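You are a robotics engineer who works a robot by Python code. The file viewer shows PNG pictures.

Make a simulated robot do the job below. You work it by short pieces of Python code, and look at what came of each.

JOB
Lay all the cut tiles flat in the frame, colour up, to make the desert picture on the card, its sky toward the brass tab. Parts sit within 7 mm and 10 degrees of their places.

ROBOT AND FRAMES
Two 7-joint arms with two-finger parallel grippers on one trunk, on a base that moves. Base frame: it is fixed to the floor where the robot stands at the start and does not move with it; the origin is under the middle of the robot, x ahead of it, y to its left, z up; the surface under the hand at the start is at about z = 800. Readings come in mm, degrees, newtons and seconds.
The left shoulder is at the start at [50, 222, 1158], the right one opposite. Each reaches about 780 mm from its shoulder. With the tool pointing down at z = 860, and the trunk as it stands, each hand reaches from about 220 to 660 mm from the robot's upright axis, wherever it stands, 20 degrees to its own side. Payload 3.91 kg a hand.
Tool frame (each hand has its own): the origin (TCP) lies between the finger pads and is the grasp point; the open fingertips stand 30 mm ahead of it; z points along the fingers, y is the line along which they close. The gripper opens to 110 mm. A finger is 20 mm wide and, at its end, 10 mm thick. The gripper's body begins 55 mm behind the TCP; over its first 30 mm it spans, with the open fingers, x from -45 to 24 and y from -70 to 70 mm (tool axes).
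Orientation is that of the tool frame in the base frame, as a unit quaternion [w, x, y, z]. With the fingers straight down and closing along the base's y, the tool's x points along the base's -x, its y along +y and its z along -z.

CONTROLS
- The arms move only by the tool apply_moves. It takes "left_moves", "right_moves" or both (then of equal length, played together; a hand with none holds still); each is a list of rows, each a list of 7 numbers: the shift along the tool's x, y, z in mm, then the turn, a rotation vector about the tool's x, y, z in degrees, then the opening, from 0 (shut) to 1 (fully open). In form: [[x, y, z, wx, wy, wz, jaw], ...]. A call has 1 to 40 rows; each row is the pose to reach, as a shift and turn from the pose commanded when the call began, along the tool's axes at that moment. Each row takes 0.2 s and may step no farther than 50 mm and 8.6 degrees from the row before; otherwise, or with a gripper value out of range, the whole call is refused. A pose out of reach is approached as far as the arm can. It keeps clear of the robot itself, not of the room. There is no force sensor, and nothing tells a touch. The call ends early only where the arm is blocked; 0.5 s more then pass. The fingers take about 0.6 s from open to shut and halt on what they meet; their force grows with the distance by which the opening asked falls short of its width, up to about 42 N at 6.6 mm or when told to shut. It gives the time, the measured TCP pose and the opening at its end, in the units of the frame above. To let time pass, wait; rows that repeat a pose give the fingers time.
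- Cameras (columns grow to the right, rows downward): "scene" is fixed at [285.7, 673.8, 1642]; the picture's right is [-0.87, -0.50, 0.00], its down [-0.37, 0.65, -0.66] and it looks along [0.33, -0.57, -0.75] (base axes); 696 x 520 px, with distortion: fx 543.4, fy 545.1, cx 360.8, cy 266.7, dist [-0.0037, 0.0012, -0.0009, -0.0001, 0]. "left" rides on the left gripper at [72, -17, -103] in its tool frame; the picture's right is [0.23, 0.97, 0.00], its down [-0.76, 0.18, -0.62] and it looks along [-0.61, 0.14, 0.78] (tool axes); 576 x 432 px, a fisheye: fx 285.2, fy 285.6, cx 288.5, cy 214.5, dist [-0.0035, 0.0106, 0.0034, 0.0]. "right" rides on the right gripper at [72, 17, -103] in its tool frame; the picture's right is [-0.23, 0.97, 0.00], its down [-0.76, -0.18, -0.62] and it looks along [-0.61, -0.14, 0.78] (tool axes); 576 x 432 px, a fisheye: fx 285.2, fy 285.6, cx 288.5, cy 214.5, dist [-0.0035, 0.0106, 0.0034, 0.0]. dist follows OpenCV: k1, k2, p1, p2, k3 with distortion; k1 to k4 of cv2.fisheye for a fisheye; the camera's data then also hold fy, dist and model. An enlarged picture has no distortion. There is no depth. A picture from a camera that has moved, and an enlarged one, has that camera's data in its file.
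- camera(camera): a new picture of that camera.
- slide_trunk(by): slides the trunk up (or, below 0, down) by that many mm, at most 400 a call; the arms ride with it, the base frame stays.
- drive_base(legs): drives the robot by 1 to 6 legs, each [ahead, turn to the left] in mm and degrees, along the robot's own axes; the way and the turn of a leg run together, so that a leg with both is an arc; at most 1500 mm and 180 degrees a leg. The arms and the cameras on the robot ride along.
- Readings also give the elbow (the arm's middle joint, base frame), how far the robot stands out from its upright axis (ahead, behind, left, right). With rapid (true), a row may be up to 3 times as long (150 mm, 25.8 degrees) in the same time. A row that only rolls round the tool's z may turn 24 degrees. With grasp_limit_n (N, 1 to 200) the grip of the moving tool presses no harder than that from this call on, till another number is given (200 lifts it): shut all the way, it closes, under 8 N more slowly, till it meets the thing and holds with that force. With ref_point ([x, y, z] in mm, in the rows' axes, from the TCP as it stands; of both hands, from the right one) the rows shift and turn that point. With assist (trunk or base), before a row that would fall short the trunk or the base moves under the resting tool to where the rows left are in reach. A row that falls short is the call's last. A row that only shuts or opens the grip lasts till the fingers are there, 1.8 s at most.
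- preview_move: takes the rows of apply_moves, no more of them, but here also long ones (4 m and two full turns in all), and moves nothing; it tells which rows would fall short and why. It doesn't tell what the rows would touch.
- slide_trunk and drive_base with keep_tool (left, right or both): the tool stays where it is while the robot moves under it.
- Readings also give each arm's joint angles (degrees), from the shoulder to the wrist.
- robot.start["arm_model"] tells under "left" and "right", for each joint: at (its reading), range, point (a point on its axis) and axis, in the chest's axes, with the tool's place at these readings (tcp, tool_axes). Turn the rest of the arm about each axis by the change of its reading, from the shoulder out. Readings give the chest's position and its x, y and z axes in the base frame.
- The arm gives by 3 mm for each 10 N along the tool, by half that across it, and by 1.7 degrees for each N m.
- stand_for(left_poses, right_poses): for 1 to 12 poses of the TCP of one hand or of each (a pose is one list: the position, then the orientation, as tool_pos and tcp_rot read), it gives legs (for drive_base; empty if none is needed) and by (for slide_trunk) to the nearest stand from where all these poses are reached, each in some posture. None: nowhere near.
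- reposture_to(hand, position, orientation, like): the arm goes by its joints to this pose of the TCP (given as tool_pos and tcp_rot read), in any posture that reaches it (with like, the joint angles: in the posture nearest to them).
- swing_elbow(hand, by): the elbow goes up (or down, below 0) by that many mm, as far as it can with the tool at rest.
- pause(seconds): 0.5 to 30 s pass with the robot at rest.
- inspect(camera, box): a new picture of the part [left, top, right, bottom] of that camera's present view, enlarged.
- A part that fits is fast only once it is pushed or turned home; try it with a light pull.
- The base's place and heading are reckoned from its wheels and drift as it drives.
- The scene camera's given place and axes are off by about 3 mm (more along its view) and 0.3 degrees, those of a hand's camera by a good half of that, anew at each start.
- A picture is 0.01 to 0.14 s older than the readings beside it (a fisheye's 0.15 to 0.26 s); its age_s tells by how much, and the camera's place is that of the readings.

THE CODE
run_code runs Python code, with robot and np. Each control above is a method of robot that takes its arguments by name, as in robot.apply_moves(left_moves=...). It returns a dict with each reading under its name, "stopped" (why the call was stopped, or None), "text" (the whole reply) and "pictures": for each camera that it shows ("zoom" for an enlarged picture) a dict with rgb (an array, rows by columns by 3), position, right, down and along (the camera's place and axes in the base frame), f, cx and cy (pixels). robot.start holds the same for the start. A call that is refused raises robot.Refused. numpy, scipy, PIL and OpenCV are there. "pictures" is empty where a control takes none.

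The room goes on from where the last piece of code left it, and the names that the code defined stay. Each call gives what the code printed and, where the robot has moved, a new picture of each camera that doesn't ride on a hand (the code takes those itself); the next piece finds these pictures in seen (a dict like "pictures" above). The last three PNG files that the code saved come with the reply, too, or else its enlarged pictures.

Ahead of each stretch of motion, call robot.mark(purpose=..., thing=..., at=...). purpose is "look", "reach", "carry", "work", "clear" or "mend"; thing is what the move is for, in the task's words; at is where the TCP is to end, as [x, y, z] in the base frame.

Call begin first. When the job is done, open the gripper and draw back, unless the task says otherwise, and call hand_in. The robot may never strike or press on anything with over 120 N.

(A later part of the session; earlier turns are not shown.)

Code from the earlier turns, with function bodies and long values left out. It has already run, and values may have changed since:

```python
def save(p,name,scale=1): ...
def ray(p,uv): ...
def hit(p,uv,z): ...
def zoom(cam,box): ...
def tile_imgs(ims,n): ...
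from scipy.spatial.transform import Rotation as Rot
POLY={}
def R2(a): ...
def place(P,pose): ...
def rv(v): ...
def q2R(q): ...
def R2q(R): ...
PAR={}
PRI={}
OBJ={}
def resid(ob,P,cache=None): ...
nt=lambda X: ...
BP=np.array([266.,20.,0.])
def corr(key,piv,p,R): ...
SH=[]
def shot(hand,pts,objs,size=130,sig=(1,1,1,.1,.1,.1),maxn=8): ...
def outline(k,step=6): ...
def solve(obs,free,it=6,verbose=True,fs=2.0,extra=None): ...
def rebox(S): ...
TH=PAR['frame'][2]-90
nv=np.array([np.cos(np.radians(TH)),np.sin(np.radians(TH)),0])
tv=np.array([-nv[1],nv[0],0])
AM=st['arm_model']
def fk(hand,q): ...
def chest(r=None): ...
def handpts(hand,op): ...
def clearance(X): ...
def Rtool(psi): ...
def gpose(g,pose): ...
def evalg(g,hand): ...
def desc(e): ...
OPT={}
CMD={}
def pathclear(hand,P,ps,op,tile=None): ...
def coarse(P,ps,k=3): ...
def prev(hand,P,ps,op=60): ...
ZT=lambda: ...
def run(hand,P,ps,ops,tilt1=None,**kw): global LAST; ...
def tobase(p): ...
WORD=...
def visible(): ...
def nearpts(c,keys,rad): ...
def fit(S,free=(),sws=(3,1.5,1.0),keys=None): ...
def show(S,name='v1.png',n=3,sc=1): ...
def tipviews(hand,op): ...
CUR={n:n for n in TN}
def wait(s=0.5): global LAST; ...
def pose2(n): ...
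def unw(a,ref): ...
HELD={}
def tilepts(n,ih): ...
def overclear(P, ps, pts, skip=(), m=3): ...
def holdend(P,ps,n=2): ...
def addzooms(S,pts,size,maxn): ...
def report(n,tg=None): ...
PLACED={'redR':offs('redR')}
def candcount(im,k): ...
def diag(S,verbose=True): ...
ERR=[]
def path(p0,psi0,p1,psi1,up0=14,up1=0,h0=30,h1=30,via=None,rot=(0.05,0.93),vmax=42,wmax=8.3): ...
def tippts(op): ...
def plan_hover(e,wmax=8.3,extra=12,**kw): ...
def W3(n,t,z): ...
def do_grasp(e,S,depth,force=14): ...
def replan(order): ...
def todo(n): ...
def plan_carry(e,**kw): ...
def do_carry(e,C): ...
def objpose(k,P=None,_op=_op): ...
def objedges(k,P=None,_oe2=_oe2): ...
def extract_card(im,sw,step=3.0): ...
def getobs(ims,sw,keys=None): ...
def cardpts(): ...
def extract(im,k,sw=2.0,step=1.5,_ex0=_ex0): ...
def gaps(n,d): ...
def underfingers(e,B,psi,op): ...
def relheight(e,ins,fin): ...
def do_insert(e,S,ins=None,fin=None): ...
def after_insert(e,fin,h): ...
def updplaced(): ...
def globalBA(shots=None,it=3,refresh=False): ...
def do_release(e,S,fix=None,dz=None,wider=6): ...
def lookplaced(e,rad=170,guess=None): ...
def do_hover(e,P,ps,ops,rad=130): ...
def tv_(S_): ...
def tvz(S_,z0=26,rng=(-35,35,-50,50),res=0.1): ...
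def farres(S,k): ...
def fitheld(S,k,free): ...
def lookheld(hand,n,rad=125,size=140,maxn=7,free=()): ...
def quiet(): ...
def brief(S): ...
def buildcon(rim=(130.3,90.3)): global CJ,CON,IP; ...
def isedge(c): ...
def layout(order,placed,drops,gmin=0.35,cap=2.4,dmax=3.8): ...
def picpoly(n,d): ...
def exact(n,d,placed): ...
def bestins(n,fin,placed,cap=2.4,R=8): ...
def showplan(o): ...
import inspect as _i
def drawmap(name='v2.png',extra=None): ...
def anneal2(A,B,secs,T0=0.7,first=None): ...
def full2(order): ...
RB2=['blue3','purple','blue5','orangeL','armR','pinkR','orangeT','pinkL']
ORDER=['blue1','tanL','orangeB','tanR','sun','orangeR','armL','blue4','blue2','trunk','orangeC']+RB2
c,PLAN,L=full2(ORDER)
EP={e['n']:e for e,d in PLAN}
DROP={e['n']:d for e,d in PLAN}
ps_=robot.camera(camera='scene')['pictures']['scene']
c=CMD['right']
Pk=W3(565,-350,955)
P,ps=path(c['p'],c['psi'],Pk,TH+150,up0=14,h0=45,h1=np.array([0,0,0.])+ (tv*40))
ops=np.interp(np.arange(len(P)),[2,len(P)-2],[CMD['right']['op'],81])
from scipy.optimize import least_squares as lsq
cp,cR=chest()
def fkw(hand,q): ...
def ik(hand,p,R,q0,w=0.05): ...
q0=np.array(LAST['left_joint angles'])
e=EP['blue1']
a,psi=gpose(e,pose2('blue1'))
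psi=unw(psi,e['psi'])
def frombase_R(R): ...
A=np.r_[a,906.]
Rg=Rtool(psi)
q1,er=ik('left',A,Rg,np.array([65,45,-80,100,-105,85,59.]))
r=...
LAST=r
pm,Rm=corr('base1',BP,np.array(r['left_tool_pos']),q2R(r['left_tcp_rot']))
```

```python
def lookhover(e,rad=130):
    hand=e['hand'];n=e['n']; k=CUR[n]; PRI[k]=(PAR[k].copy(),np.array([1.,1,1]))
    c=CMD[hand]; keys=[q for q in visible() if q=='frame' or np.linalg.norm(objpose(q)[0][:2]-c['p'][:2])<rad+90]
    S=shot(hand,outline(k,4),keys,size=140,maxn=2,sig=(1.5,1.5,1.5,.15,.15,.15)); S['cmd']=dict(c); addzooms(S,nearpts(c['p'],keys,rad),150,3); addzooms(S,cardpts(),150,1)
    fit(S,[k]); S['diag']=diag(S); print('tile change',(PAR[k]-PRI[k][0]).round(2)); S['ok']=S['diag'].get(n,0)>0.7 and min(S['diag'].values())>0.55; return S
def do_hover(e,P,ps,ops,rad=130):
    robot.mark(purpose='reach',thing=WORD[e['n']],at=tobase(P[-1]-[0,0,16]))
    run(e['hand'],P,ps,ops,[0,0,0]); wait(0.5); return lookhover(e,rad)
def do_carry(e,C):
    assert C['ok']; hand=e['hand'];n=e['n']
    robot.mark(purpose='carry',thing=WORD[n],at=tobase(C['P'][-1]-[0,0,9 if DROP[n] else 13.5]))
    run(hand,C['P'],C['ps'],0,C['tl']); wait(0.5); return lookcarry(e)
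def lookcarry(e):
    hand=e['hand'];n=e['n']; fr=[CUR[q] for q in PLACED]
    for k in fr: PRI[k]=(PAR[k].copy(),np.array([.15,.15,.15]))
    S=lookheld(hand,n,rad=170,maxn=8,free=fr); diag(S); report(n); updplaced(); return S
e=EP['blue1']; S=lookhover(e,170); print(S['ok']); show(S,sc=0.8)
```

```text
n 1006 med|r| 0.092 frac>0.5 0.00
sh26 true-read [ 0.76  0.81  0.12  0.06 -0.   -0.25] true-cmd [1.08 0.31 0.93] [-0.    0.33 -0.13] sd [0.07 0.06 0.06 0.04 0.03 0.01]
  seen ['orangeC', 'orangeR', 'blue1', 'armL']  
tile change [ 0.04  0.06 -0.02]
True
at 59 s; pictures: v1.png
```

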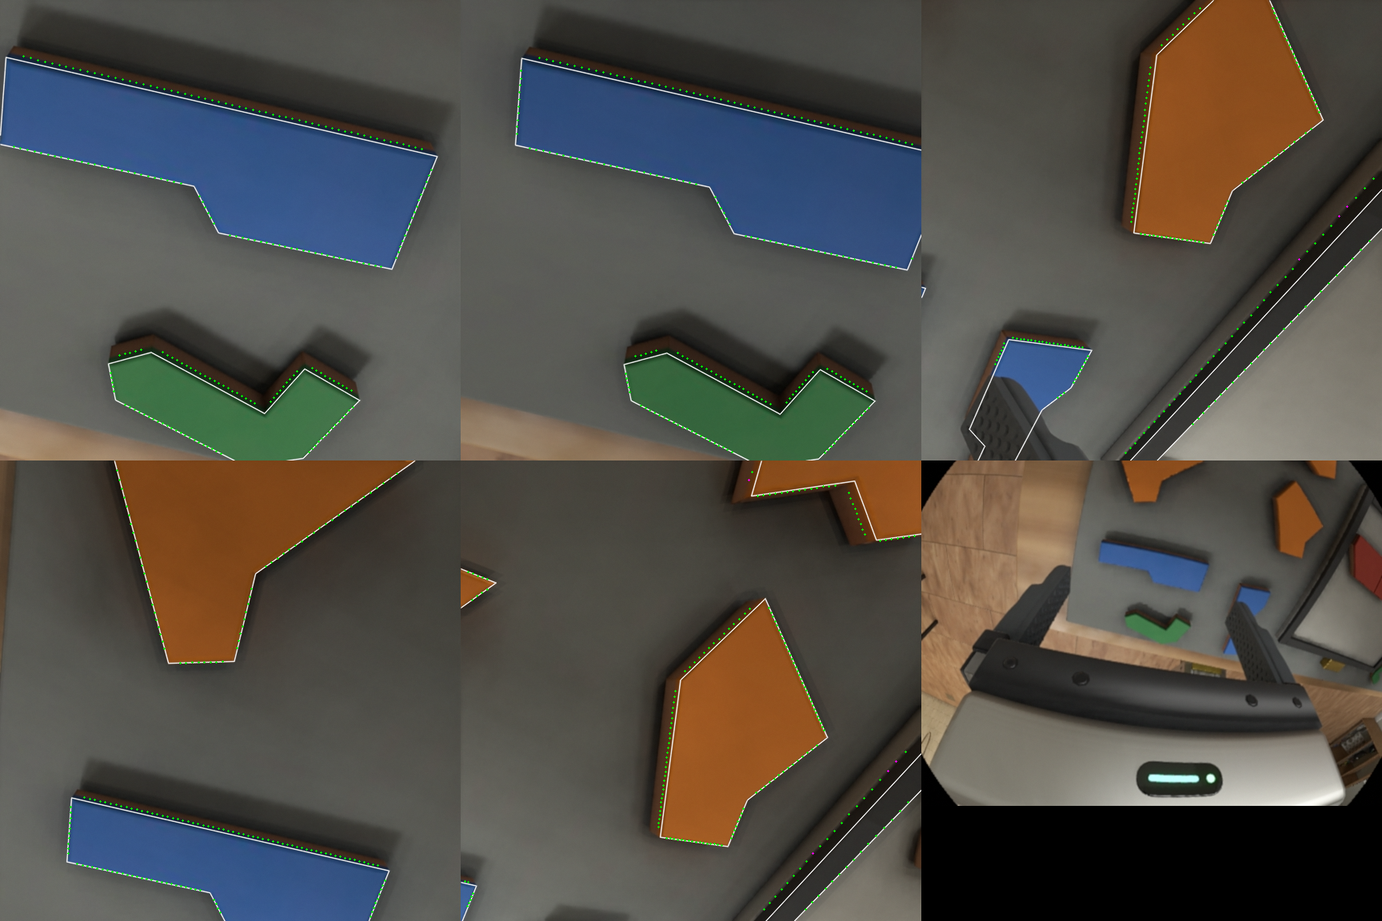

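```python
S=do_grasp(e,S,4.2); brief(S)
C=plan_carry(e)
```

```text
finger room {} move [ -0.7  -0.2 -58.1] 0.1
run left 7 rows t=62.2 stop=None read-cmd [0.6 1.6 0.1] [ 0.14 -0.21  0.  ] op 94.5 j [46.8, 82.8, -75.3, 133.8, -114.1, 73.6, 58.0] chest z 1162.3
["left joints allow a turn about the tool's z of: [230.0, -110.0]"]
n 403 med|r| 0.135 frac>0.5 0.00
sh27 true-read [ 0.45  1.49 -0.4   0.    0.24 -0.09] true-cmd [0.68 1.12 0.48] [0.12 0.07 0.16] sd [0.04 0.04 0.11 0.07 0.06 0.02]
  seen ['orangeR', 'blue1']  
depth 3.7 opening 94.5 width 94.6 tile moved [-0.19  0.95 -0.06]
room {'blue1': 2.4, 'tanL': 2.0, 'orangeB': 2.0, 'tanR': 1.8, 'sun': 2.4, 'orangeR': 1.9, 'armL': 2.4, 'blue4': 2.4, 'blue2': 2.4, 'trunk': 2.4, 'orangeC': 2.4, 'blue3': 1.4, 'purple': 2.4, 'blue5': 1.7, 'orangeL': 2.2, 'armR': 1.8, 'pinkR': 1.4, 'orangeT': 1.4, 'pinkL': 1.4}
blue1 18 rows {'card': 109.8, 'sill': 271.0, 'wall': 308.0, 'counter': 230.3} (14.6, 'rim') every row is in reach tilt [ 0.07 -0.13  0.  ]
at 62 s; pictures: scene, v1.png
```

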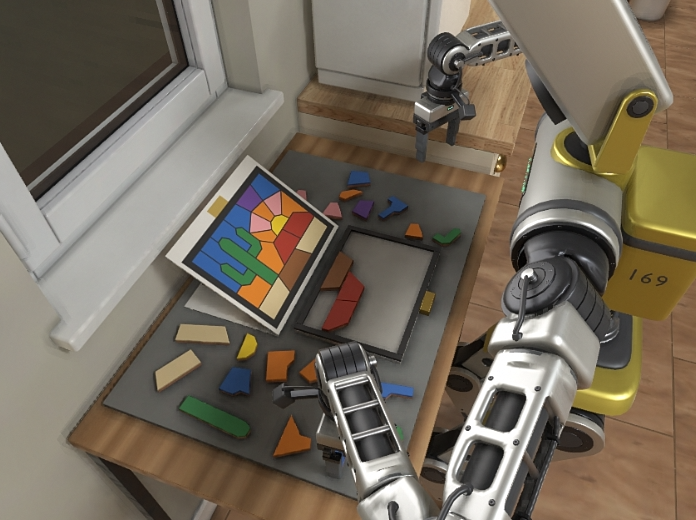

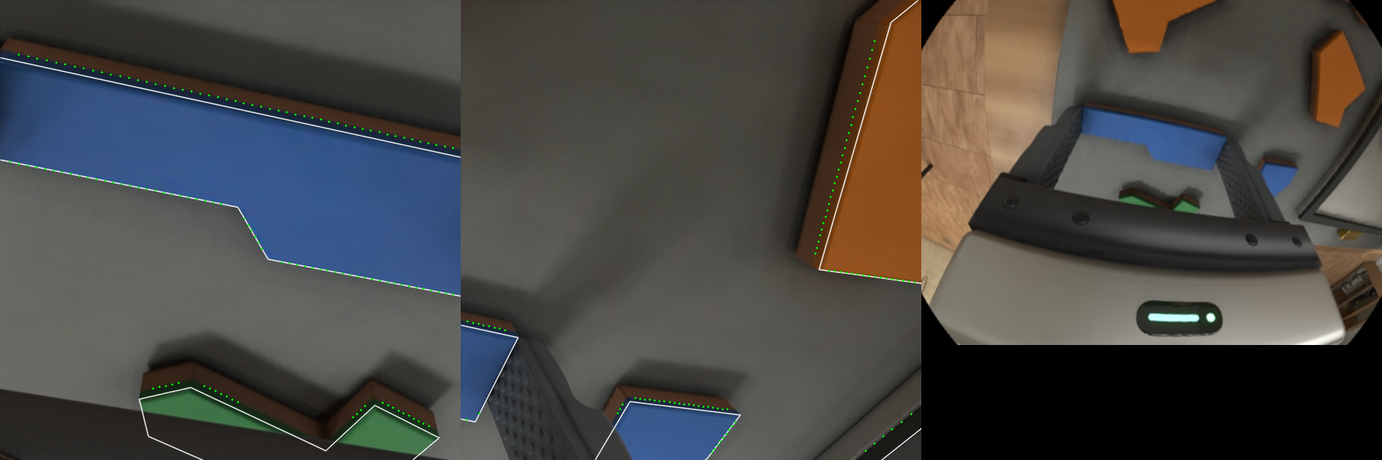

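```python
S=do_carry(e,C); show(S,sc=0.7)
```

```text
run left 18 rows t=65.9 stop=None read-cmd [-0.7  1.4 -0.7] [ 0.05 -0.27  0.07] op 94.0 j [66.8, -6.7, -89.5, 93.6, -113.3, 94.5, 9.4] chest z 1162.0
["left joints allow a turn about the tool's z of: [180.0, -180.0]"]
n 1143 med|r| 0.068 frac>0.5 0.02
sh28 true-read [ 0.91 -0.23  0.28 -0.06 -0.04 -0.04] true-cmd [ 0.1   1.5  -0.31] [-0.13 -0.3   0.16] sd [0.03 0.02 0.04 0.02 0.02 0.01]
  no slip (0.03)
  seen ['purple', 'blue3', 'orangeT', 'armR', 'blue1']  
blue1 off (picture x,y) [ 2.61 -1.79] turn 0.16 worst corner 3.31 bottom above floor 13.41..13.95
at 66 s; pictures: scene, v1.png
```

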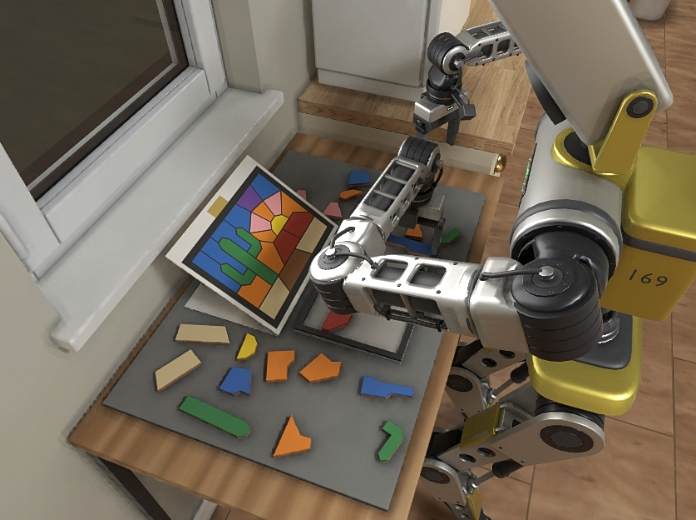

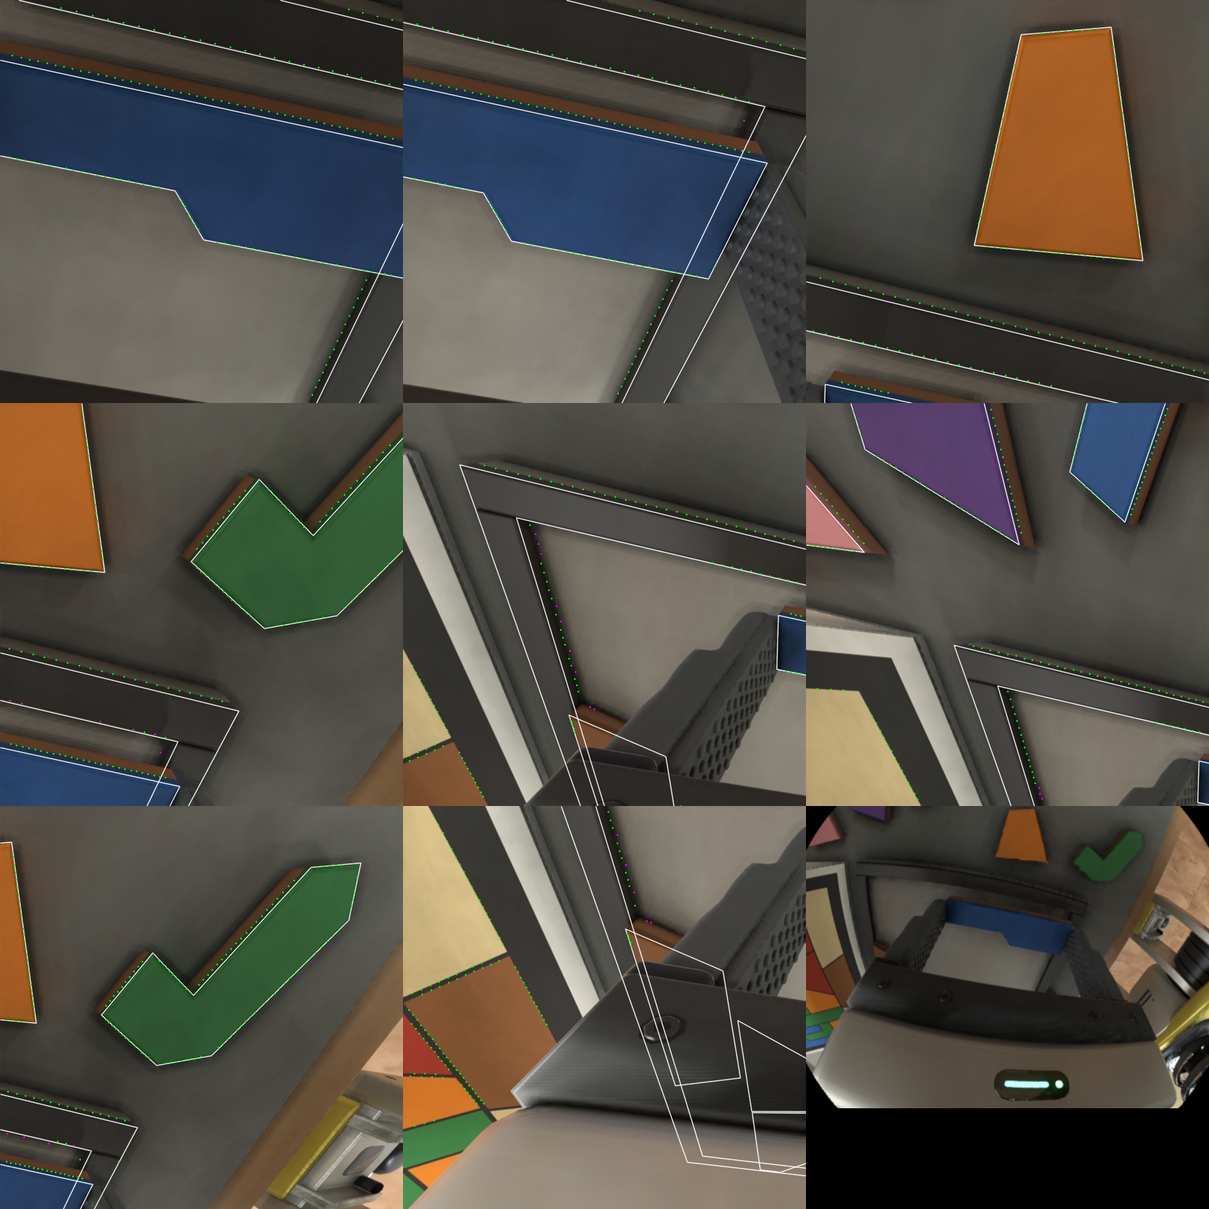

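```python
S=do_insert(e,S); brief(S); print(np.round(nt(np.array(LAST['left_elbow']))))
```

```text
room {'blue1': 2.4, 'tanL': 2.1, 'orangeB': 2.0, 'tanR': 1.8, 'sun': 2.4, 'orangeR': 1.9, 'armL': 2.4, 'blue4': 2.4, 'blue2': 2.4, 'trunk': 2.4, 'orangeC': 2.4, 'blue3': 1.4, 'purple': 2.4, 'blue5': 1.7, 'orangeL': 2.2, 'armR': 1.8, 'pinkR': 1.4, 'orangeT': 1.4, 'pinkL': 1.4}
insert [ 1.3 -1.3 -0. ] {'rim': 2.2} final [-0.8  0.8 -0. ] {'rim': 0.1} height 0.3 ['rim']
run left 9 rows t=68.3 stop=None read-cmd [ 0.9  0.5 -0.7] [ 0.05 -0.27 -0.09] op 94.0 j [65.8, -7.6, -91.0, 91.8, -114.4, 93.2, 8.9] chest z 1162.0
["left joints allow a turn about the tool's z of: [180.0, -180.0]"]
n 1160 med|r| 0.060 frac>0.5 0.02
sh29 true-read [ 0.37  0.   -0.53 -0.05 -0.05  0.06] true-cmd [ 0.81 -0.25  0.27] [ 0.13 -0.29  0.02] sd [0.03 0.02 0.04 0.02 0.02 0.01]
  no slip (0.05)
  seen ['pinkL', 'purple', 'blue3', 'orangeT', 'armR', 'blue1']  
blue1 off (picture x,y) [-1.11 -0.17] turn 0.02 worst corner 1.14 bottom above floor 0.30..0.84
error to aim [-0.33 -0.95  0.02] gaps {'rim': -0.2}
[ 584.  141. 1042.]
at 68 s; pictures: scene, v1.png
```

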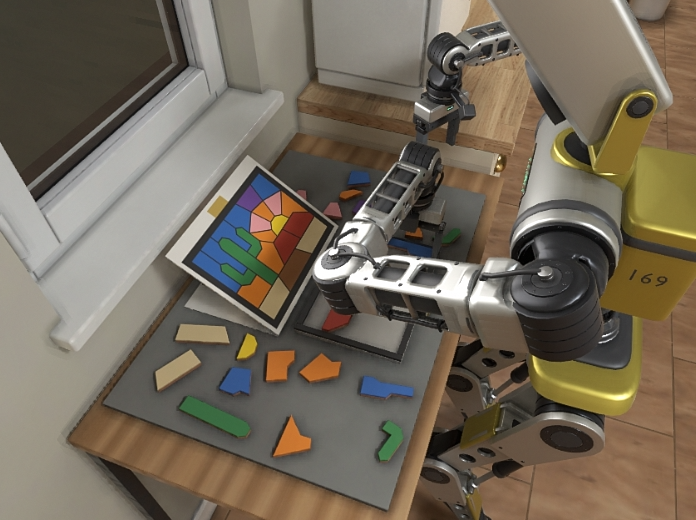

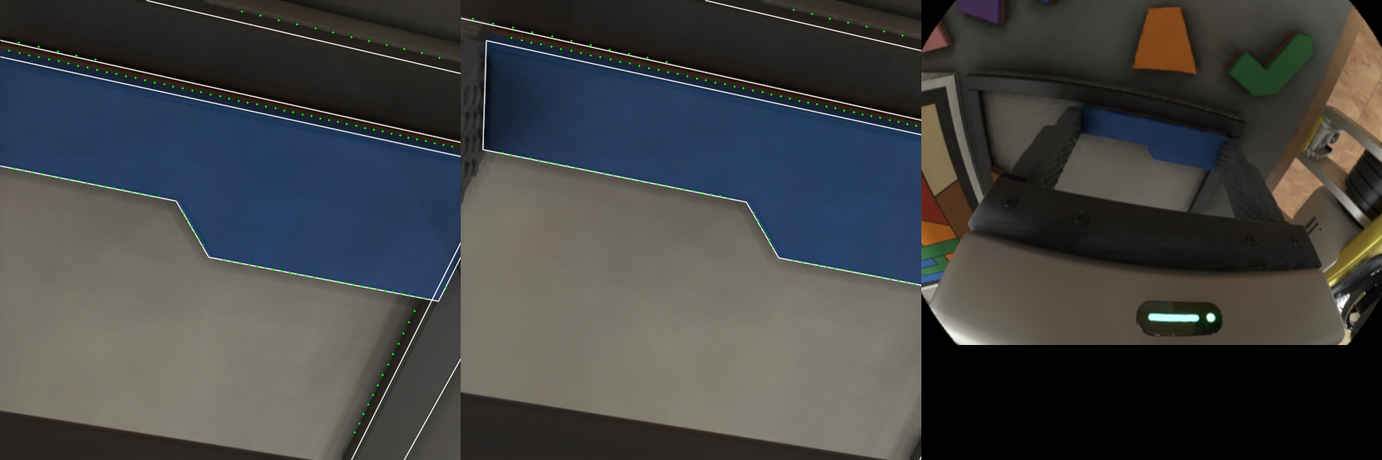

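```python
S=do_release(e,S,fix=[-0.9,0.95,0],dz=-0.2); brief(S)
```

```text
run left 5 rows t=69.5 stop=None read-cmd [-0.8 -0.6 -1.5] [-0.17  0.35 -0.27] op 101.0 j [65.7, -7.7, -90.8, 91.7, -114.0, 93.1, 8.8] chest z 1162.0
["left joints allow a turn about the tool's z of: [180.0, -180.0]"]
n 1131 med|r| 0.060 frac>0.5 0.03
sh30 true-read [-0.5   0.11 -1.66  0.14 -0.04 -0.13] true-cmd [ 0.21 -1.83  0.21] [-0.07  0.31 -0.2 ] sd [0.03 0.02 0.03 0.02 0.02 0.01]
  seen ['pinkL', 'purple', 'blue3', 'orangeT', 'armR', 'blue1']  
blue1 off (picture x,y) [-1.24  0.83] turn -0.02 worst corner 1.51 bottom above floor -0.01..-0.01
gaps {'rim': -0.3}
at 69 s; pictures: scene, v1.png
```

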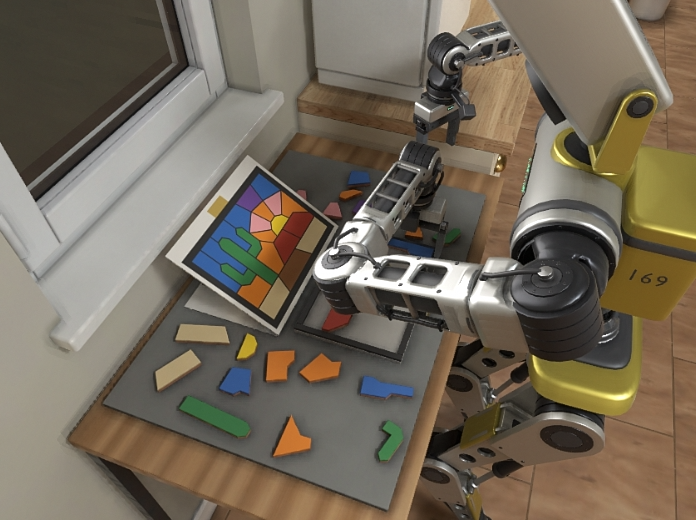

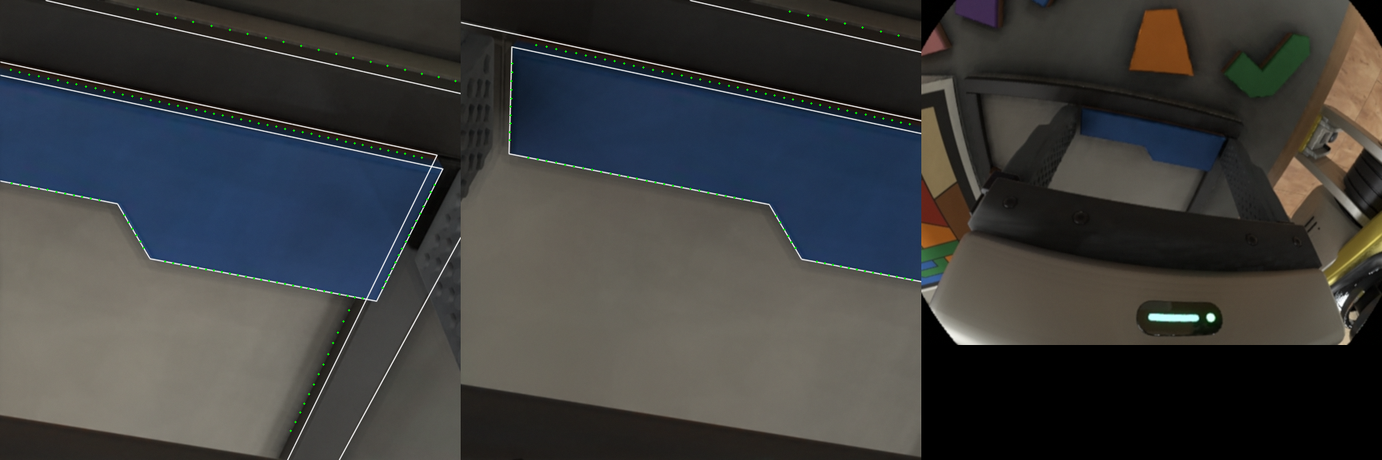

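```python
for h,tag,er,q,p in ERR: print(h,tag.ljust(10),np.round(er,2),np.round(q,1),np.round(p,0))
for S_ in SH[-12:]: print(S_['key'],S_['hand'],PAR[S_['key']].round(2),S_['full'].get('age_s'))
```

```text
right pickhover  [ 0.73  0.64  2.54 -0.28  0.39 -0.27] [  76.7   33.9  -84.2   51.2  -97.7   82.2 -156.6] [ 888. -179.  868.]
right grasp      [-0.64 -0.05  1.84 -0.2   0.05 -0.16] [  74.9   33.9  -84.4   50.7  -98.    79.8 -157. ] [ 886. -180.  849.]
right placehover [-1.51  0.14  0.36 -0.18  0.07  0.04] [  61.1   15.5  -74.3   95.9 -117.4   99.1  164.1] [664.  80. 870.]
right placed     [-2.56 -0.26  0.88 -0.31 -0.28 -0.33] [  60.    15.8  -74.7   94.8 -118.3   97.4  163.4] [666.  80. 858.]
right released   [-2.16 -0.    0.37 -0.16 -0.21 -0.14] [  60.    15.7  -74.8   94.4 -118.3   97.2  163. ] [668.  80. 858.]
right pickhover  [-0.16  0.05 -0.5  -0.04 -0.04 -0.05] [  56.7   72.2  -72.5  114.8 -104.8   81.3   66.8] [ 682. -231.  864.]
right grasp      [ 0.31 -0.67 -0.16 -0.02  0.12  0.13] [  55.1   71.8  -73.3  113.9 -106.4   79.3   66.7] [ 682. -232.  849.]
right placehover [-0.2  -2.13 -2.12 -0.41 -0.13 -0.2 ] [  70.    12.   -87.2   98.9 -109.6   92.1   -3.7] [622. 105. 870.]
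right placed     [ 0.17  0.01 -1.31 -0.31 -0.08 -0.  ] [  69.4   11.7  -87.6   98.  -110.2   91.1   -4.5] [622. 109. 863.]
right released   [-0.09 -0.36 -0.45 -0.28 -0.08  0.01] [  69.4   11.8  -87.6   98.4 -110.2   91.2   -4.2] [621. 108. 864.]
left pickhover  [ 1.08  0.31  0.93 -0.    0.33 -0.13] [  54.2   86.2  -70.2  138.2 -103.3   81.3   56.7] [481. 370. 907.]
left grasp      [1.44 1.33 1.13 0.12 0.31 0.07] [  46.8   82.8  -75.3  133.8 -114.1   73.6   58. ] [480. 371. 849.]
left placehover [ 1.06  2.05  0.48 -0.09 -0.04  0.12] [  66.8   -6.7  -89.5   93.6 -113.3   94.5    9.4] [574. -44. 872.]
left placed     [ 1.84  1.43  0.83  0.07 -0.26  0.1 ] [  65.8   -7.6  -91.    91.8 -114.4   93.2    8.9] [573. -48. 858.]
left released   [ 1.85 -0.34  0.98 -0.03  0.13 -0.1 ] [  65.7   -7.7  -90.8   91.7 -114.    93.1    8.8] [572. -50. 859.]
sh19 right [ 0.25 -0.97  0.51  0.11 -0.07  0.01] 0.227
sh20 left [ 0.27  0.59 -0.86  0.02  0.   -0.  ] 0.225
sh21 right [-0.08 -0.12 -0.82  0.02 -0.02  0.09] 0.221
sh22 right [ 0.21 -1.04  1.4  -0.05  0.03  0.04] 0.245
sh23 right [-0.99 -0.75 -1.11  0.04 -0.04  0.01] 0.241
sh24 right [-1.   -0.7  -0.99  0.06 -0.04  0.02] 0.24
sh25 right [ 0.98 -1.57 -0.47  0.03 -0.03 -0.08] 0.237
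sh26 left [ 0.76  0.81  0.12  0.06 -0.   -0.25] 0.245
sh27 left [ 0.45  1.49 -0.4   0.    0.24 -0.09] 0.245
sh28 left [ 0.91 -0.23  0.28 -0.06 -0.04 -0.04] 0.245
sh29 left [ 0.37  0.   -0.53 -0.05 -0.05  0.06] 0.23
sh30 left [-0.5   0.11 -1.66  0.14 -0.04 -0.13] 0.244
at 69 s; pictures: none, as the robot has not moved
```

```python
e=EP['tanL']
for o_ in OPT['tanL']: print(o_['s'],desc(o_))
P,ps,ops=plan_hover(e,via=[W3(600,200,930),W3(680,290,910)],h1=-nv*35+np.array([0,0,14.]),extra=14)
for p_,a_ in zip(P,ps): print(np.round(nt(p_)),round(a_-TH),pathclear('left',[p_],[a_],60))
```

```text
0.8060273327749142 tanL a90 f-1 par w35 off0 psi -119>-90 j -111>-17 D568 cl {'sill': 10} near {} nb ['orangeB'] rim
0.7701339951355067 tanL a159 f1 vtx w77 off-3 psi 130>-201 j 139>-127 D563 cl {'sill': 13} near {} nb ['brown', 'orangeB'] rim
0.5614930982002697 tanL a90 f1 par w35 off0 psi 61>90 j 69>163 D568 cl {'sill': 9} near {} nb ['orangeB'] rim
-0.01356346543644485 tanL a0 f-1 vtx w82 off12 psi 151>-180 j 161>-104 D560 cl {'sill': 16} near {} nb ['brown', 'orangeB', 'orangeC', 'trunk'] rim
tanL 19 rows {'card': 50.5, 'sill': 3.0, 'wall': 34.1, 'counter': 228.0} (14.1, 'tanL') every row is in reach
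[ 555. -146.  872.] -90 {'card': 129.0, 'sill': 309.6, 'wall': 346.6, 'counter': 228.0}
[ 560. -116.  884.] -90 {'card': 127.4, 'sill': 305.0, 'wall': 342.0, 'counter': 260.3}
[567. -76. 891.] -92 {'card': 122.8, 'sill': 297.1, 'wall': 334.1, 'counter': 298.7}
[576. -37. 896.] -94 {'card': 116.8, 'sill': 287.9, 'wall': 324.9, 'counter': 336.7}
[585.   2. 901.] -96 {'card': 109.8, 'sill': 277.3, 'wall': 314.3, 'counter': 374.3}
[597.  40. 904.] -99 {'card': 101.5, 'sill': 265.1, 'wall': 302.1, 'counter': 411.5}
[610.  78. 906.] -101 {'card': 92.1, 'sill': 251.1, 'wall': 288.1, 'counter': 448.2}
[626. 116. 907.] -104 {'card': 81.5, 'sill': 234.8, 'wall': 271.8, 'counter': 484.2}
[645. 152. 907.] -107 {'card': 71.6, 'sill': 215.6, 'wall': 252.6, 'counter': 518.8}
[667. 185. 906.] -109 {'card': 66.0, 'sill': 192.8, 'wall': 229.8, 'counter': 551.2}
[694. 215. 902.] -112 {'card': 70.2, 'sill': 165.6, 'wall': 202.6, 'counter': 579.9}
[726. 238. 897.] -114 {'card': 81.0, 'sill': 133.3, 'wall': 170.3, 'counter': 602.7}
[763. 254. 890.] -116 {'card': 87.9, 'sill': 96.9, 'wall': 133.9, 'counter': 617.3}
[802. 261. 881.] -118 {'card': 85.9, 'sill': 58.2, 'wall': 95.2, 'counter': 623.0}
[836. 260. 872.] -119 {'card': 67.0, 'sill': 23.7, 'wall': 60.7, 'counter': 621.8}
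[851. 259. 867.] -119 {'card': 55.1, 'sill': 8.7, 'wall': 45.7, 'counter': 620.2}
[857. 259. 865.] -119 {'card': 50.5, 'sill': 3.0, 'wall': 40.0, 'counter': 619.8}
[857. 259. 865.] -119 {'card': 50.5, 'sill': 3.0, 'wall': 40.0, 'counter': 619.8}
[857. 259. 865.] -119 {'card': 50.5, 'sill': 3.0, 'wall': 40.0, 'counter': 619.8}
at 69 s; pictures: scene
```

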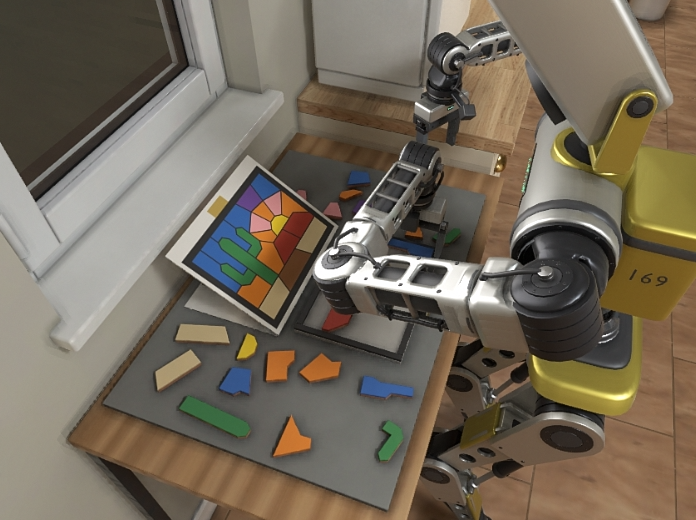

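```python
def shifted(e,dx):
    g=dict(e); g['c']=e['c']+dx*(R2(90)@(e['y']*e['flip'])); g['off']=e['off']+dx; g2=evalg(g,e['hand']); g2['psi']=unw(g2['psi'],e['psi']); g2['psi2']=unw(g2['psi2'],e['psi2']); return g2
e=shifted(OPT['tanL'][0],15); print(desc(e)); EP['tanL']=e
a,psi=gpose(e,pose2('tanL')); Q=(place(POLY['tanL'],pose2('tanL'))-a)@R2(psi); print(Q.round(1))
def plan_hover(e,wmax=8.3,extra=12,back=0,hz=12,**kw):
    hand=e['hand'];c=CMD[hand]; a,psi=gpose(e,pose2(e['n'])); psi=unw(psi,e['psi']); A=np.r_[a,ZT()+30+hz]-nv*back
    k=dict(up0=12,h0=25,h1=28); k.update(kw); P,ps=holdend(*path(c['p'],c['psi'],A,psi,wmax=wmax,**k),n=1)
    op=min(110,e['w']+extra); i0=int(np.argmax(P[:,2]>c['p'][2]+14))+1; ops=np.interp(np.arange(len(P)),[i0,max(i0+1,len(P)-5)],[c['op'],op])
    cl={}
    for p_,a_,o_ in zip(P,ps,ops):
        for k_,v in pathclear(hand,[p_],[a_],o_+5).items(): cl[k_]=min(cl.get(k_,1e9),v)
    oc=overclear(P[2:],ps[2:],np.r_[tippts(op),tippts(c['op'])]); pv=prev(hand,*coarse(P,ps,1 if len(P)<=40 else 2))['text']
    print(e['n'],len(P),'rows',cl,oc,pv); e['hok']=min(cl.values())>9 and oc[0]>5 and pv.startswith('every') and len(P)<=40
    return P,ps,ops
P,ps,ops=plan_hover(e,via=[W3(600,200,930),W3(680,290,910)],h1=-nv*35+np.array([0,0,14.]),extra=14,back=6,hz=10)
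for dz in(0,4,8,12): print(dz,pathclear('left',[np.r_[a,ZT()+26+dz]],[psi],49))
```

```text
tanL a90 f-1 par w35 off15 psi -119>-90 j -104>-15 D550 cl {'sill': 15} near {} nb ['orangeB'] rim
[[ 23.6  18. ]
 [-46.4  18. ]
 [-60.4 -18. ]
 [ 23.6 -18. ]]
tanL 17 rows {'card': 51.7, 'sill': 16.3, 'wall': 53.3, 'counter': 228.7} (10.0, 'tanR') every row is in reach
0 {'card': 37.6, 'sill': 15.2, 'wall': 47.3, 'counter': 605.2}
4 {'card': 40.6, 'sill': 12.6, 'wall': 47.3, 'counter': 605.6}
8 {'card': 43.7, 'sill': 10.8, 'wall': 47.3, 'counter': 605.9}
12 {'card': 46.9, 'sill': 10.3, 'wall': 47.3, 'counter': 606.3}
at 69 s; pictures: scene
```

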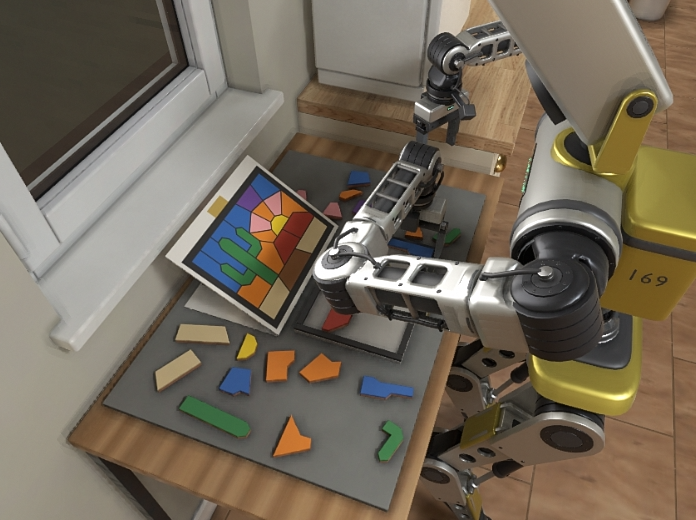

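```python
assert e['hok']
S=do_hover(e,P,ps,ops); print(S['ok'])
S2=lookhover(e)
z=zoom('scene',[60,240,300,420]); save(tile_imgs([z['rgb'],S2['full']['rgb']],2),'v1.png',1)
```

```text
run left 17 rows t=73.3 stop=None read-cmd [ 0.6 -0.5  2. ] [-0.23  0.12 -0.04] op 49.9 j [74.9, 30.7, -81.8, 53.1, -100.6, 82.6, -96.8] chest z 1162.0
["left joints allow a turn about the tool's z of: [70.0, -270.0]"]
n 577 med|r| 0.085 frac>0.5 0.00
sh31 true-read [ 0.21 -0.17 -1.12 -0.12  0.05  0.06] true-cmd [-0.67 -0.99  1.83] [-0.11  0.08  0.17] sd [0.06 0.05 0.08 0.06 0.05 0.02]
  seen ['tanL', 'tanR', 'blue4', 'sun']  
tile change [-0.74 -2.08  0.05]
True
n 588 med|r| 0.085 frac>0.5 0.00
sh32 true-read [ 0.17 -0.21 -1.06 -0.07  0.01  0.06] true-cmd [-0.71 -1.02  1.9 ] [-0.07  0.04  0.16] sd [0.05 0.04 0.06 0.04 0.04 0.01]
  seen ['tanL', 'tanR', 'blue4', 'sun']  
tile change [-0.02  0.02  0.06]
at 74 s; pictures: scene, v1.png
```

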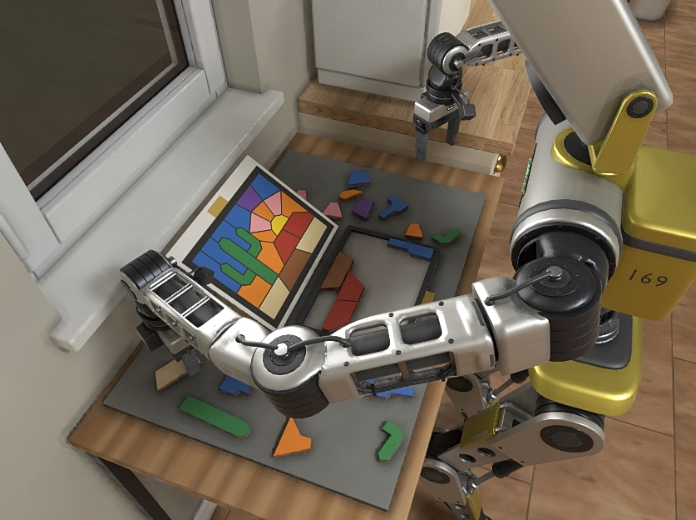

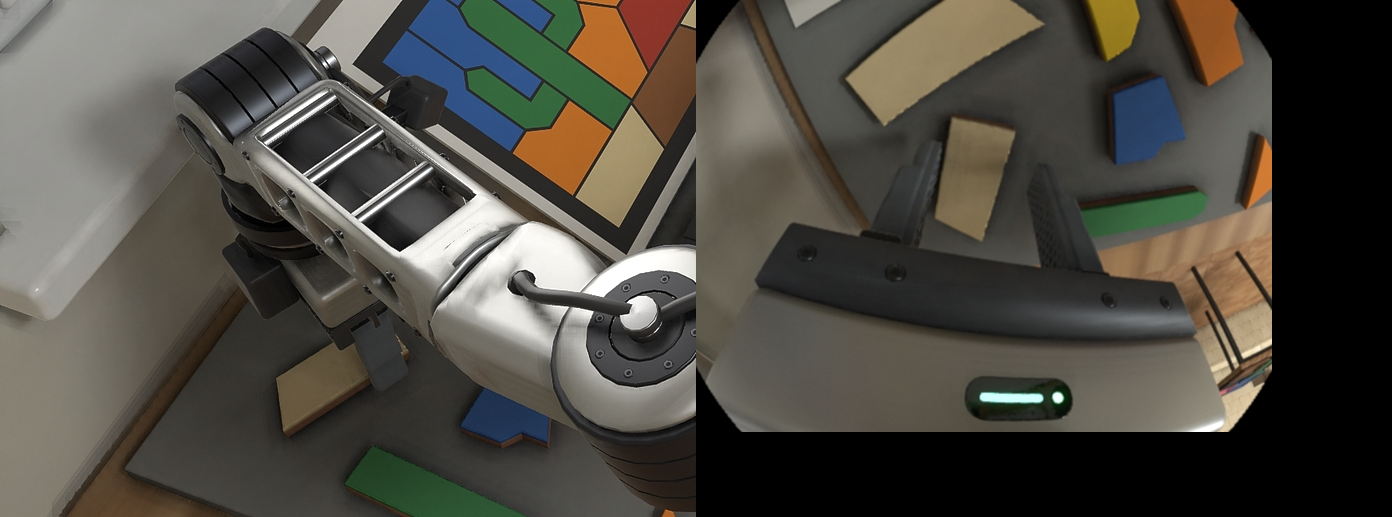

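```python
show(S2,sc=0.8); print(S2['diag'])
def edgeres(S,n):
    k=CUR[n]; out={}
    for o in S['ob']:
        if o['k']==k:
            r_=resid(o,PAR); print(list(o.keys())) if not out and False else None
            out[len(out)]=(len(r_),np.round(np.median(r_),2))
    return out
print(edgeres(S2,'tanL'), S2['ob'][0].keys())
```

```text
{'tanL': 0.77, 'tanR': 0.84, 'blue4': 1, 'sun': 1}
{0: (78, np.float64(0.06)), 1: (8, np.float64(0.03)), 2: (27, np.float64(0.02)), 3: (15, np.float64(0.02))} dict_keys(['im', 'k', 'e', 'uv', 'd', 'ppm', 'w', 'near'])
at 74 s; pictures: v1.png
```

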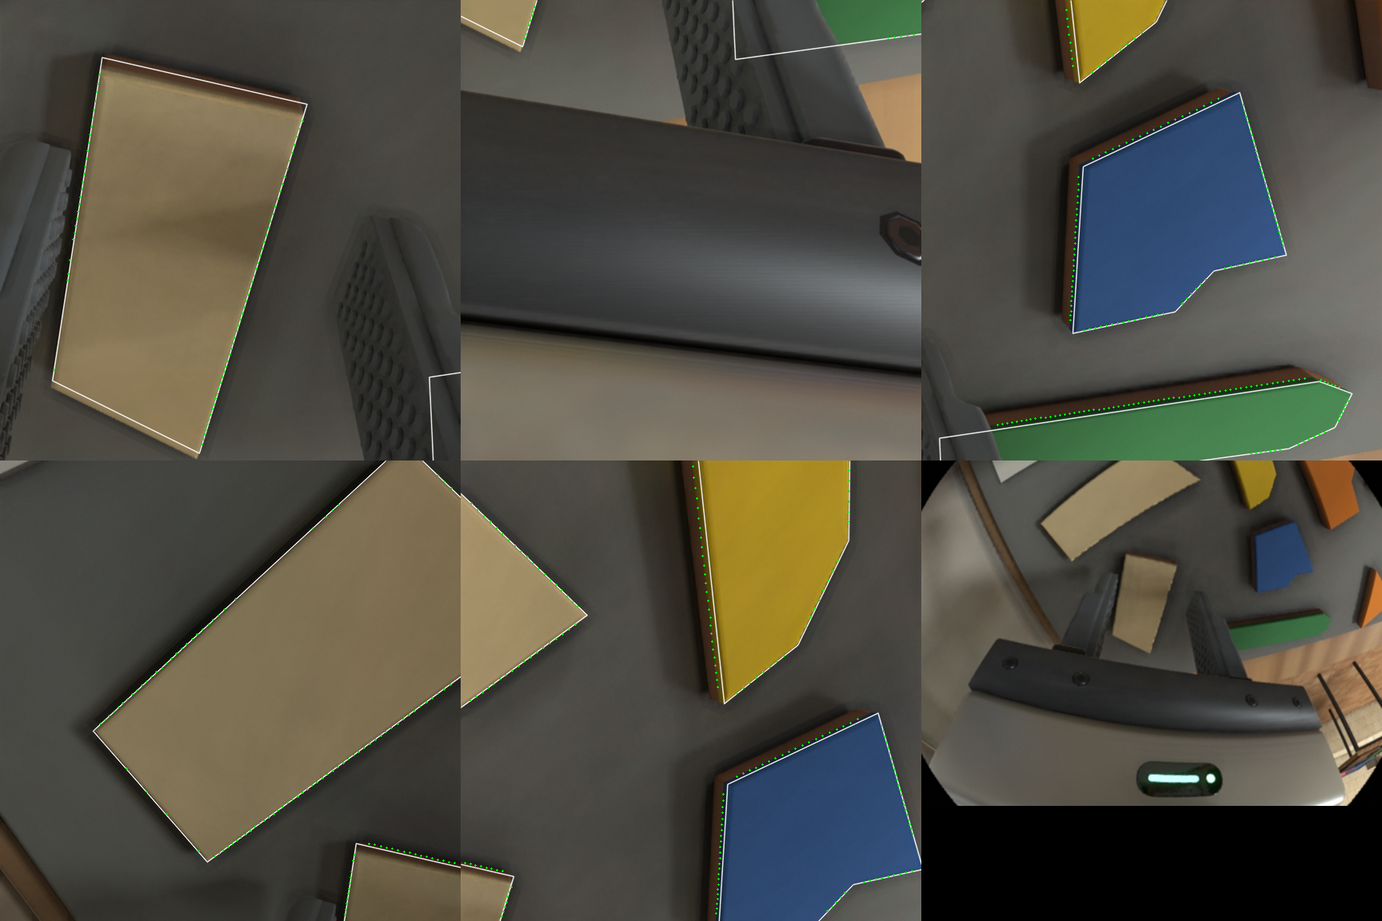

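```python
def getobs(ims,sw,keys=None):
    out=[]
    for im in ims:
        for k in im['objs']:
            if keys is None or k in keys:
                o=extract(im,k,sw)
                if o and k!='frame' and OBJ[k]['name'][:3] in('tan','bro'):
                    o['w']=np.where(o['near'],0.02 if sw>1.3 else 0.3,o['w'])
                if o: out.append(o)
        if keys is None or 'card' in keys:
            o=extract_card(im,sw)
            if o: out.append(o)
    return out
k=CUR['tanL']; PAR[k]=PAR[k]-np.array([-0.76,-2.06,0.11]); PRI[k]=(PAR[k].copy(),np.array([1.,1,1]))
fit(S2,[],sws=(3,1.5)); fit(S2,[k],sws=(1.5,1.0)); print(diag(S2),(PAR[k]-PRI[k][0]).round(2)); brief(S2)
# drop the first, badly fitted shot from later adjustments
S['ob']=[o for o in S['ob'] if o['k']!=k]
def lookhover(e,rad=130):
    hand=e['hand'];n=e['n']; k=CUR[n]; PRI[k]=(PAR[k].copy(),np.array([1.,1,1]))
    c=CMD[hand]; keys=[q for q in visible() if q=='frame' or np.linalg.norm(objpose(q)[0][:2]-c['p'][:2])<rad+90]
    S=shot(hand,outline(k,4),keys,size=140,maxn=2,sig=(1.5,1.5,1.5,.15,.15,.15)); S['cmd']=dict(c); addzooms(S,nearpts(c['p'],keys,rad),150,3); addzooms(S,cardpts(),150,1)
    for sw in(3,1.5): rebox(S); solve(getobs(S['ims'],sw),[S['key']],fs=6 if sw>2 else 2,verbose=False,it=8)
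    fit(S,[k],sws=(1.5,1.0)); S['diag']=diag(S); print('tile change',(PAR[k]-PRI[k][0]).round(2),'match %.2f'%S['diag'].get(n,0)); S['ok']=S['diag'].get(n,0)>0.8 and min(S['diag'].values())>0.55 and np.abs(PAR[k]-PRI[k][0]).max()<1; return S
```

```text
n 622 med|r| 0.091 frac>0.5 0.00
sh32 true-read [ 0.15 -0.28 -0.96 -0.03 -0.04  0.03] true-cmd [-0.73 -1.09  1.99] [-0.03 -0.01  0.14] sd [0.03 0.04 0.04 0.03 0.03 0.01]
n 635 med|r| 0.081 frac>0.5 0.00
sh32 true-read [ 0.17 -0.21 -1.07 -0.07  0.01  0.06] true-cmd [-0.71 -1.03  1.89] [-0.06  0.04  0.16] sd [0.05 0.04 0.06 0.04 0.03 0.01]
  seen ['tanL', 'tanR', 'blue4', 'sun']  
{'tanL': 1, 'tanR': 0.83, 'blue4': 1, 'sun': 1} [-0.09 -0.12  0.1 ]
at 74 s; pictures: v1.png
```

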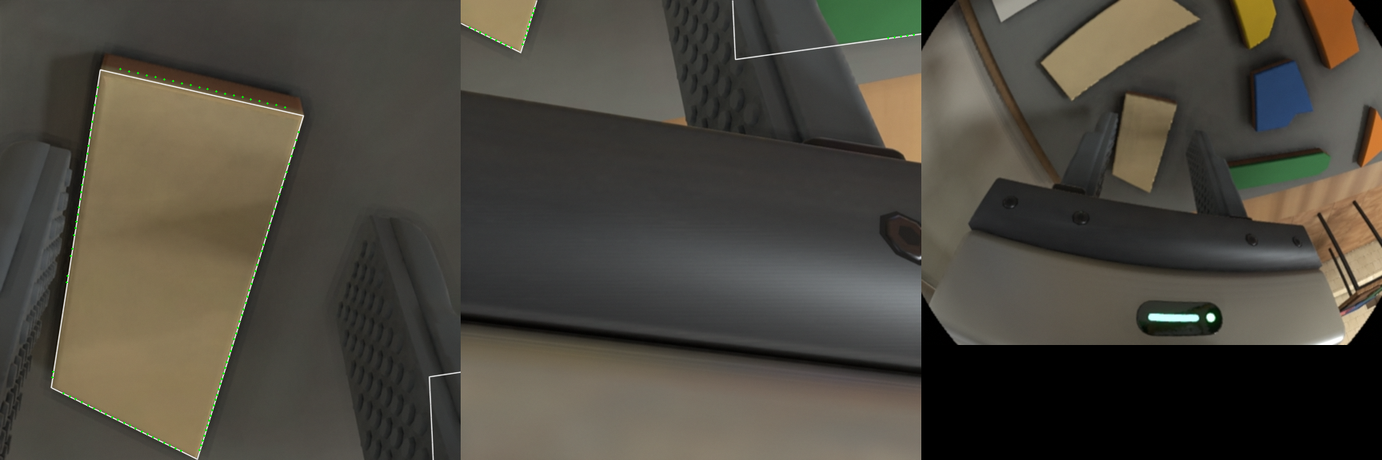

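```python
tv1,zz=tipviews('left',LAST['left_opening']); print(tv1[0].shape,PAR['fing'],PAR['c_left'].round(2),PAR['c_right'].round(2))
ims=[]
for im in tv1:
    im=np.clip(np.nan_to_num(im.astype(float))*2.2,0,255).astype(np.uint8).copy()
    for x in(-10,10): im[:,int((x+20)/0.05)]=[255,0,0]
    im[int((30-10)/0.05),::4]=[255,0,0]; ims.append(im)
save(tile_imgs(ims,2),'v1.png',0.9)
```

```text
(600, 800, 3) [ 9.71073245  0.63819262 29.75359441] [-0.67 -0.33  2.8   0.14 -0.14  0.09] [-1.39 -0.44  1.85 -0.22  0.08  0.12]
at 74 s; pictures: v1.png
```

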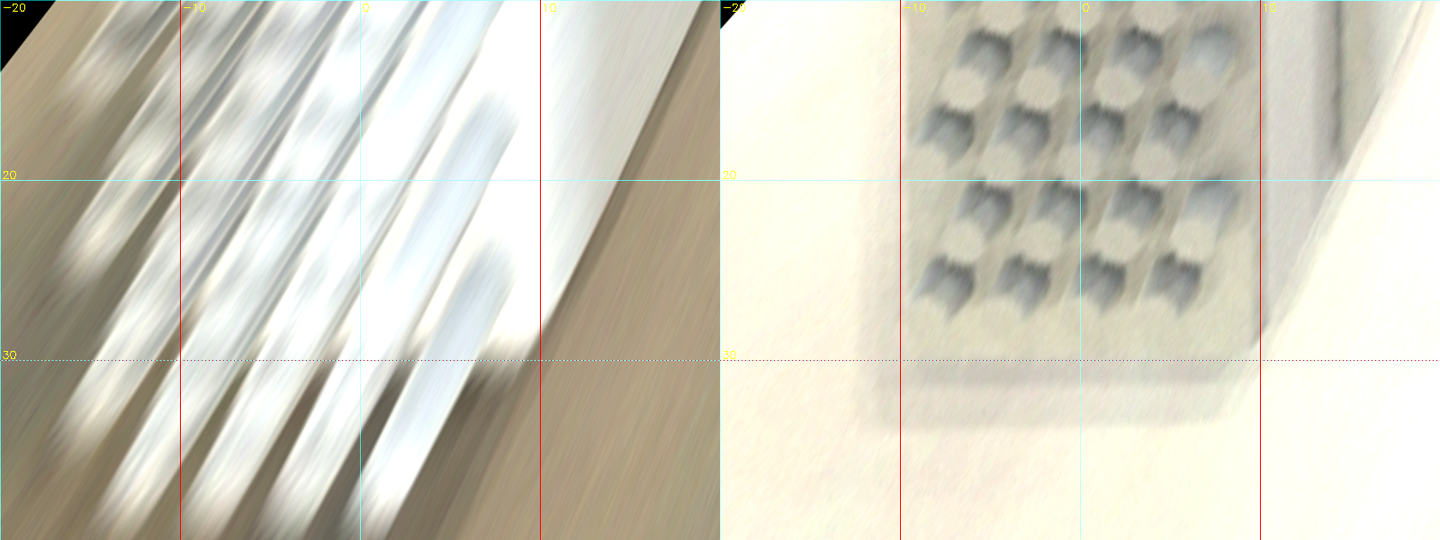

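```python
S=do_grasp(e,S2,4.4); brief(S)
C=plan_carry(e,up0=7,h0=-nv*30+np.array([0,0,22.]),via=[W3(700,300,905),W3(590,170,920),W3(620,-90,905)])
for p_,a_ in zip(C['P'],C['ps']): print(np.round(nt(p_)),round(a_-TH),pathclear('left',[p_],[a_],36,tilepts('tanL',HELD['left'])))
```

```text
finger room {} move [  6.3   1.6 -15.7] -0.0
run left 7 rows t=76.4 stop=None read-cmd [-0.3 -0.4 -2.2] [-0.23  0.12 -0.14] op 34.3 j [73.7, 28.0, -82.0, 47.8, -100.8, 80.6, -99.4] chest z 1162.0
["left joints allow a turn about the tool's z of: [70.0, -270.0]"]
n 422 med|r| 0.074 frac>0.5 0.00
sh33 true-read [ 0.76  0.14  0.81 -0.03  0.08 -0.07] true-cmd [-0.3  -0.27 -1.49] [-0.04  0.15  0.06] sd [0.04 0.03 0.06 0.04 0.05 0.02]
  seen ['tanR', 'trunk', 'blue4', 'sun', 'tanL']  
depth 5.9 opening 34.3 width 34.6 tile moved [-0.24  0.06  0.05]
room {'tanL': 2.2, 'orangeB': 2.1, 'tanR': 1.8, 'sun': 2.4, 'orangeR': 1.9, 'armL': 2.4, 'blue4': 2.4, 'blue2': 2.4, 'trunk': 2.4, 'orangeC': 2.4, 'blue3': 1.6, 'purple': 2.4, 'blue5': 1.7, 'orangeL': 2.2, 'armR': 1.8, 'pinkR': 1.4, 'orangeT': 1.4, 'pinkL': 1.4}
tanL 18 rows {'card': 37.9, 'sill': 15.5, 'wall': 52.4, 'counter': 240.1} (6.9, 'brown') every row is in reach tilt [-0.11  0.12  0.  ]
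[845. 246. 858.] -119 {'card': 47.5, 'sill': 15.5, 'wall': 52.4, 'counter': 606.2}
[815. 250. 870.] -118 {'card': 70.8, 'sill': 44.5, 'wall': 81.5, 'counter': 611.2}
[778. 248. 882.] -116 {'card': 81.6, 'sill': 82.2, 'wall': 119.2, 'counter': 609.6}
[742. 234. 890.] -114 {'card': 73.7, 'sill': 118.2, 'wall': 155.2, 'counter': 597.0}
[711. 210. 897.] -112 {'card': 62.4, 'sill': 149.2, 'wall': 186.2, 'counter': 574.3}
[686. 179. 901.] -109 {'card': 58.0, 'sill': 174.0, 'wall': 211.0, 'counter': 544.8}
[668. 144. 904.] -106 {'card': 61.9, 'sill': 192.9, 'wall': 229.9, 'counter': 511.2}
[654. 107. 905.] -103 {'card': 68.6, 'sill': 206.7, 'wall': 243.7, 'counter': 475.5}
[645.  68. 905.] -101 {'card': 74.4, 'sill': 216.1, 'wall': 253.1, 'counter': 438.6}
[640.  29. 904.] -98 {'card': 77.6, 'sill': 221.8, 'wall': 258.8, 'counter': 401.1}
[639. -10. 902.] -95 {'card': 77.2, 'sill': 223.8, 'wall': 260.8, 'counter': 363.5}
[642. -50. 899.] -93 {'card': 73.5, 'sill': 222.3, 'wall': 259.3, 'counter': 325.9}
[648. -89. 894.] -91 {'card': 65.4, 'sill': 216.8, 'wall': 253.8, 'counter': 288.5}
[ 658. -121.  885.] -90 {'card': 52.2, 'sill': 207.2, 'wall': 244.2, 'counter': 255.8}
[ 663. -131.  876.] -90 {'card': 41.8, 'sill': 201.6, 'wall': 238.6, 'counter': 242.9}
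[ 664. -132.  870.] -90 {'card': 37.4, 'sill': 200.6, 'wall': 237.6, 'counter': 240.1}
[ 664. -132.  870.] -90 {'card': 37.4, 'sill': 200.6, 'wall': 237.6, 'counter': 240.1}
[ 664. -132.  870.] -90 {'card': 37.4, 'sill': 200.6, 'wall': 237.6, 'counter': 240.1}
at 76 s; pictures: scene, v1.png
```

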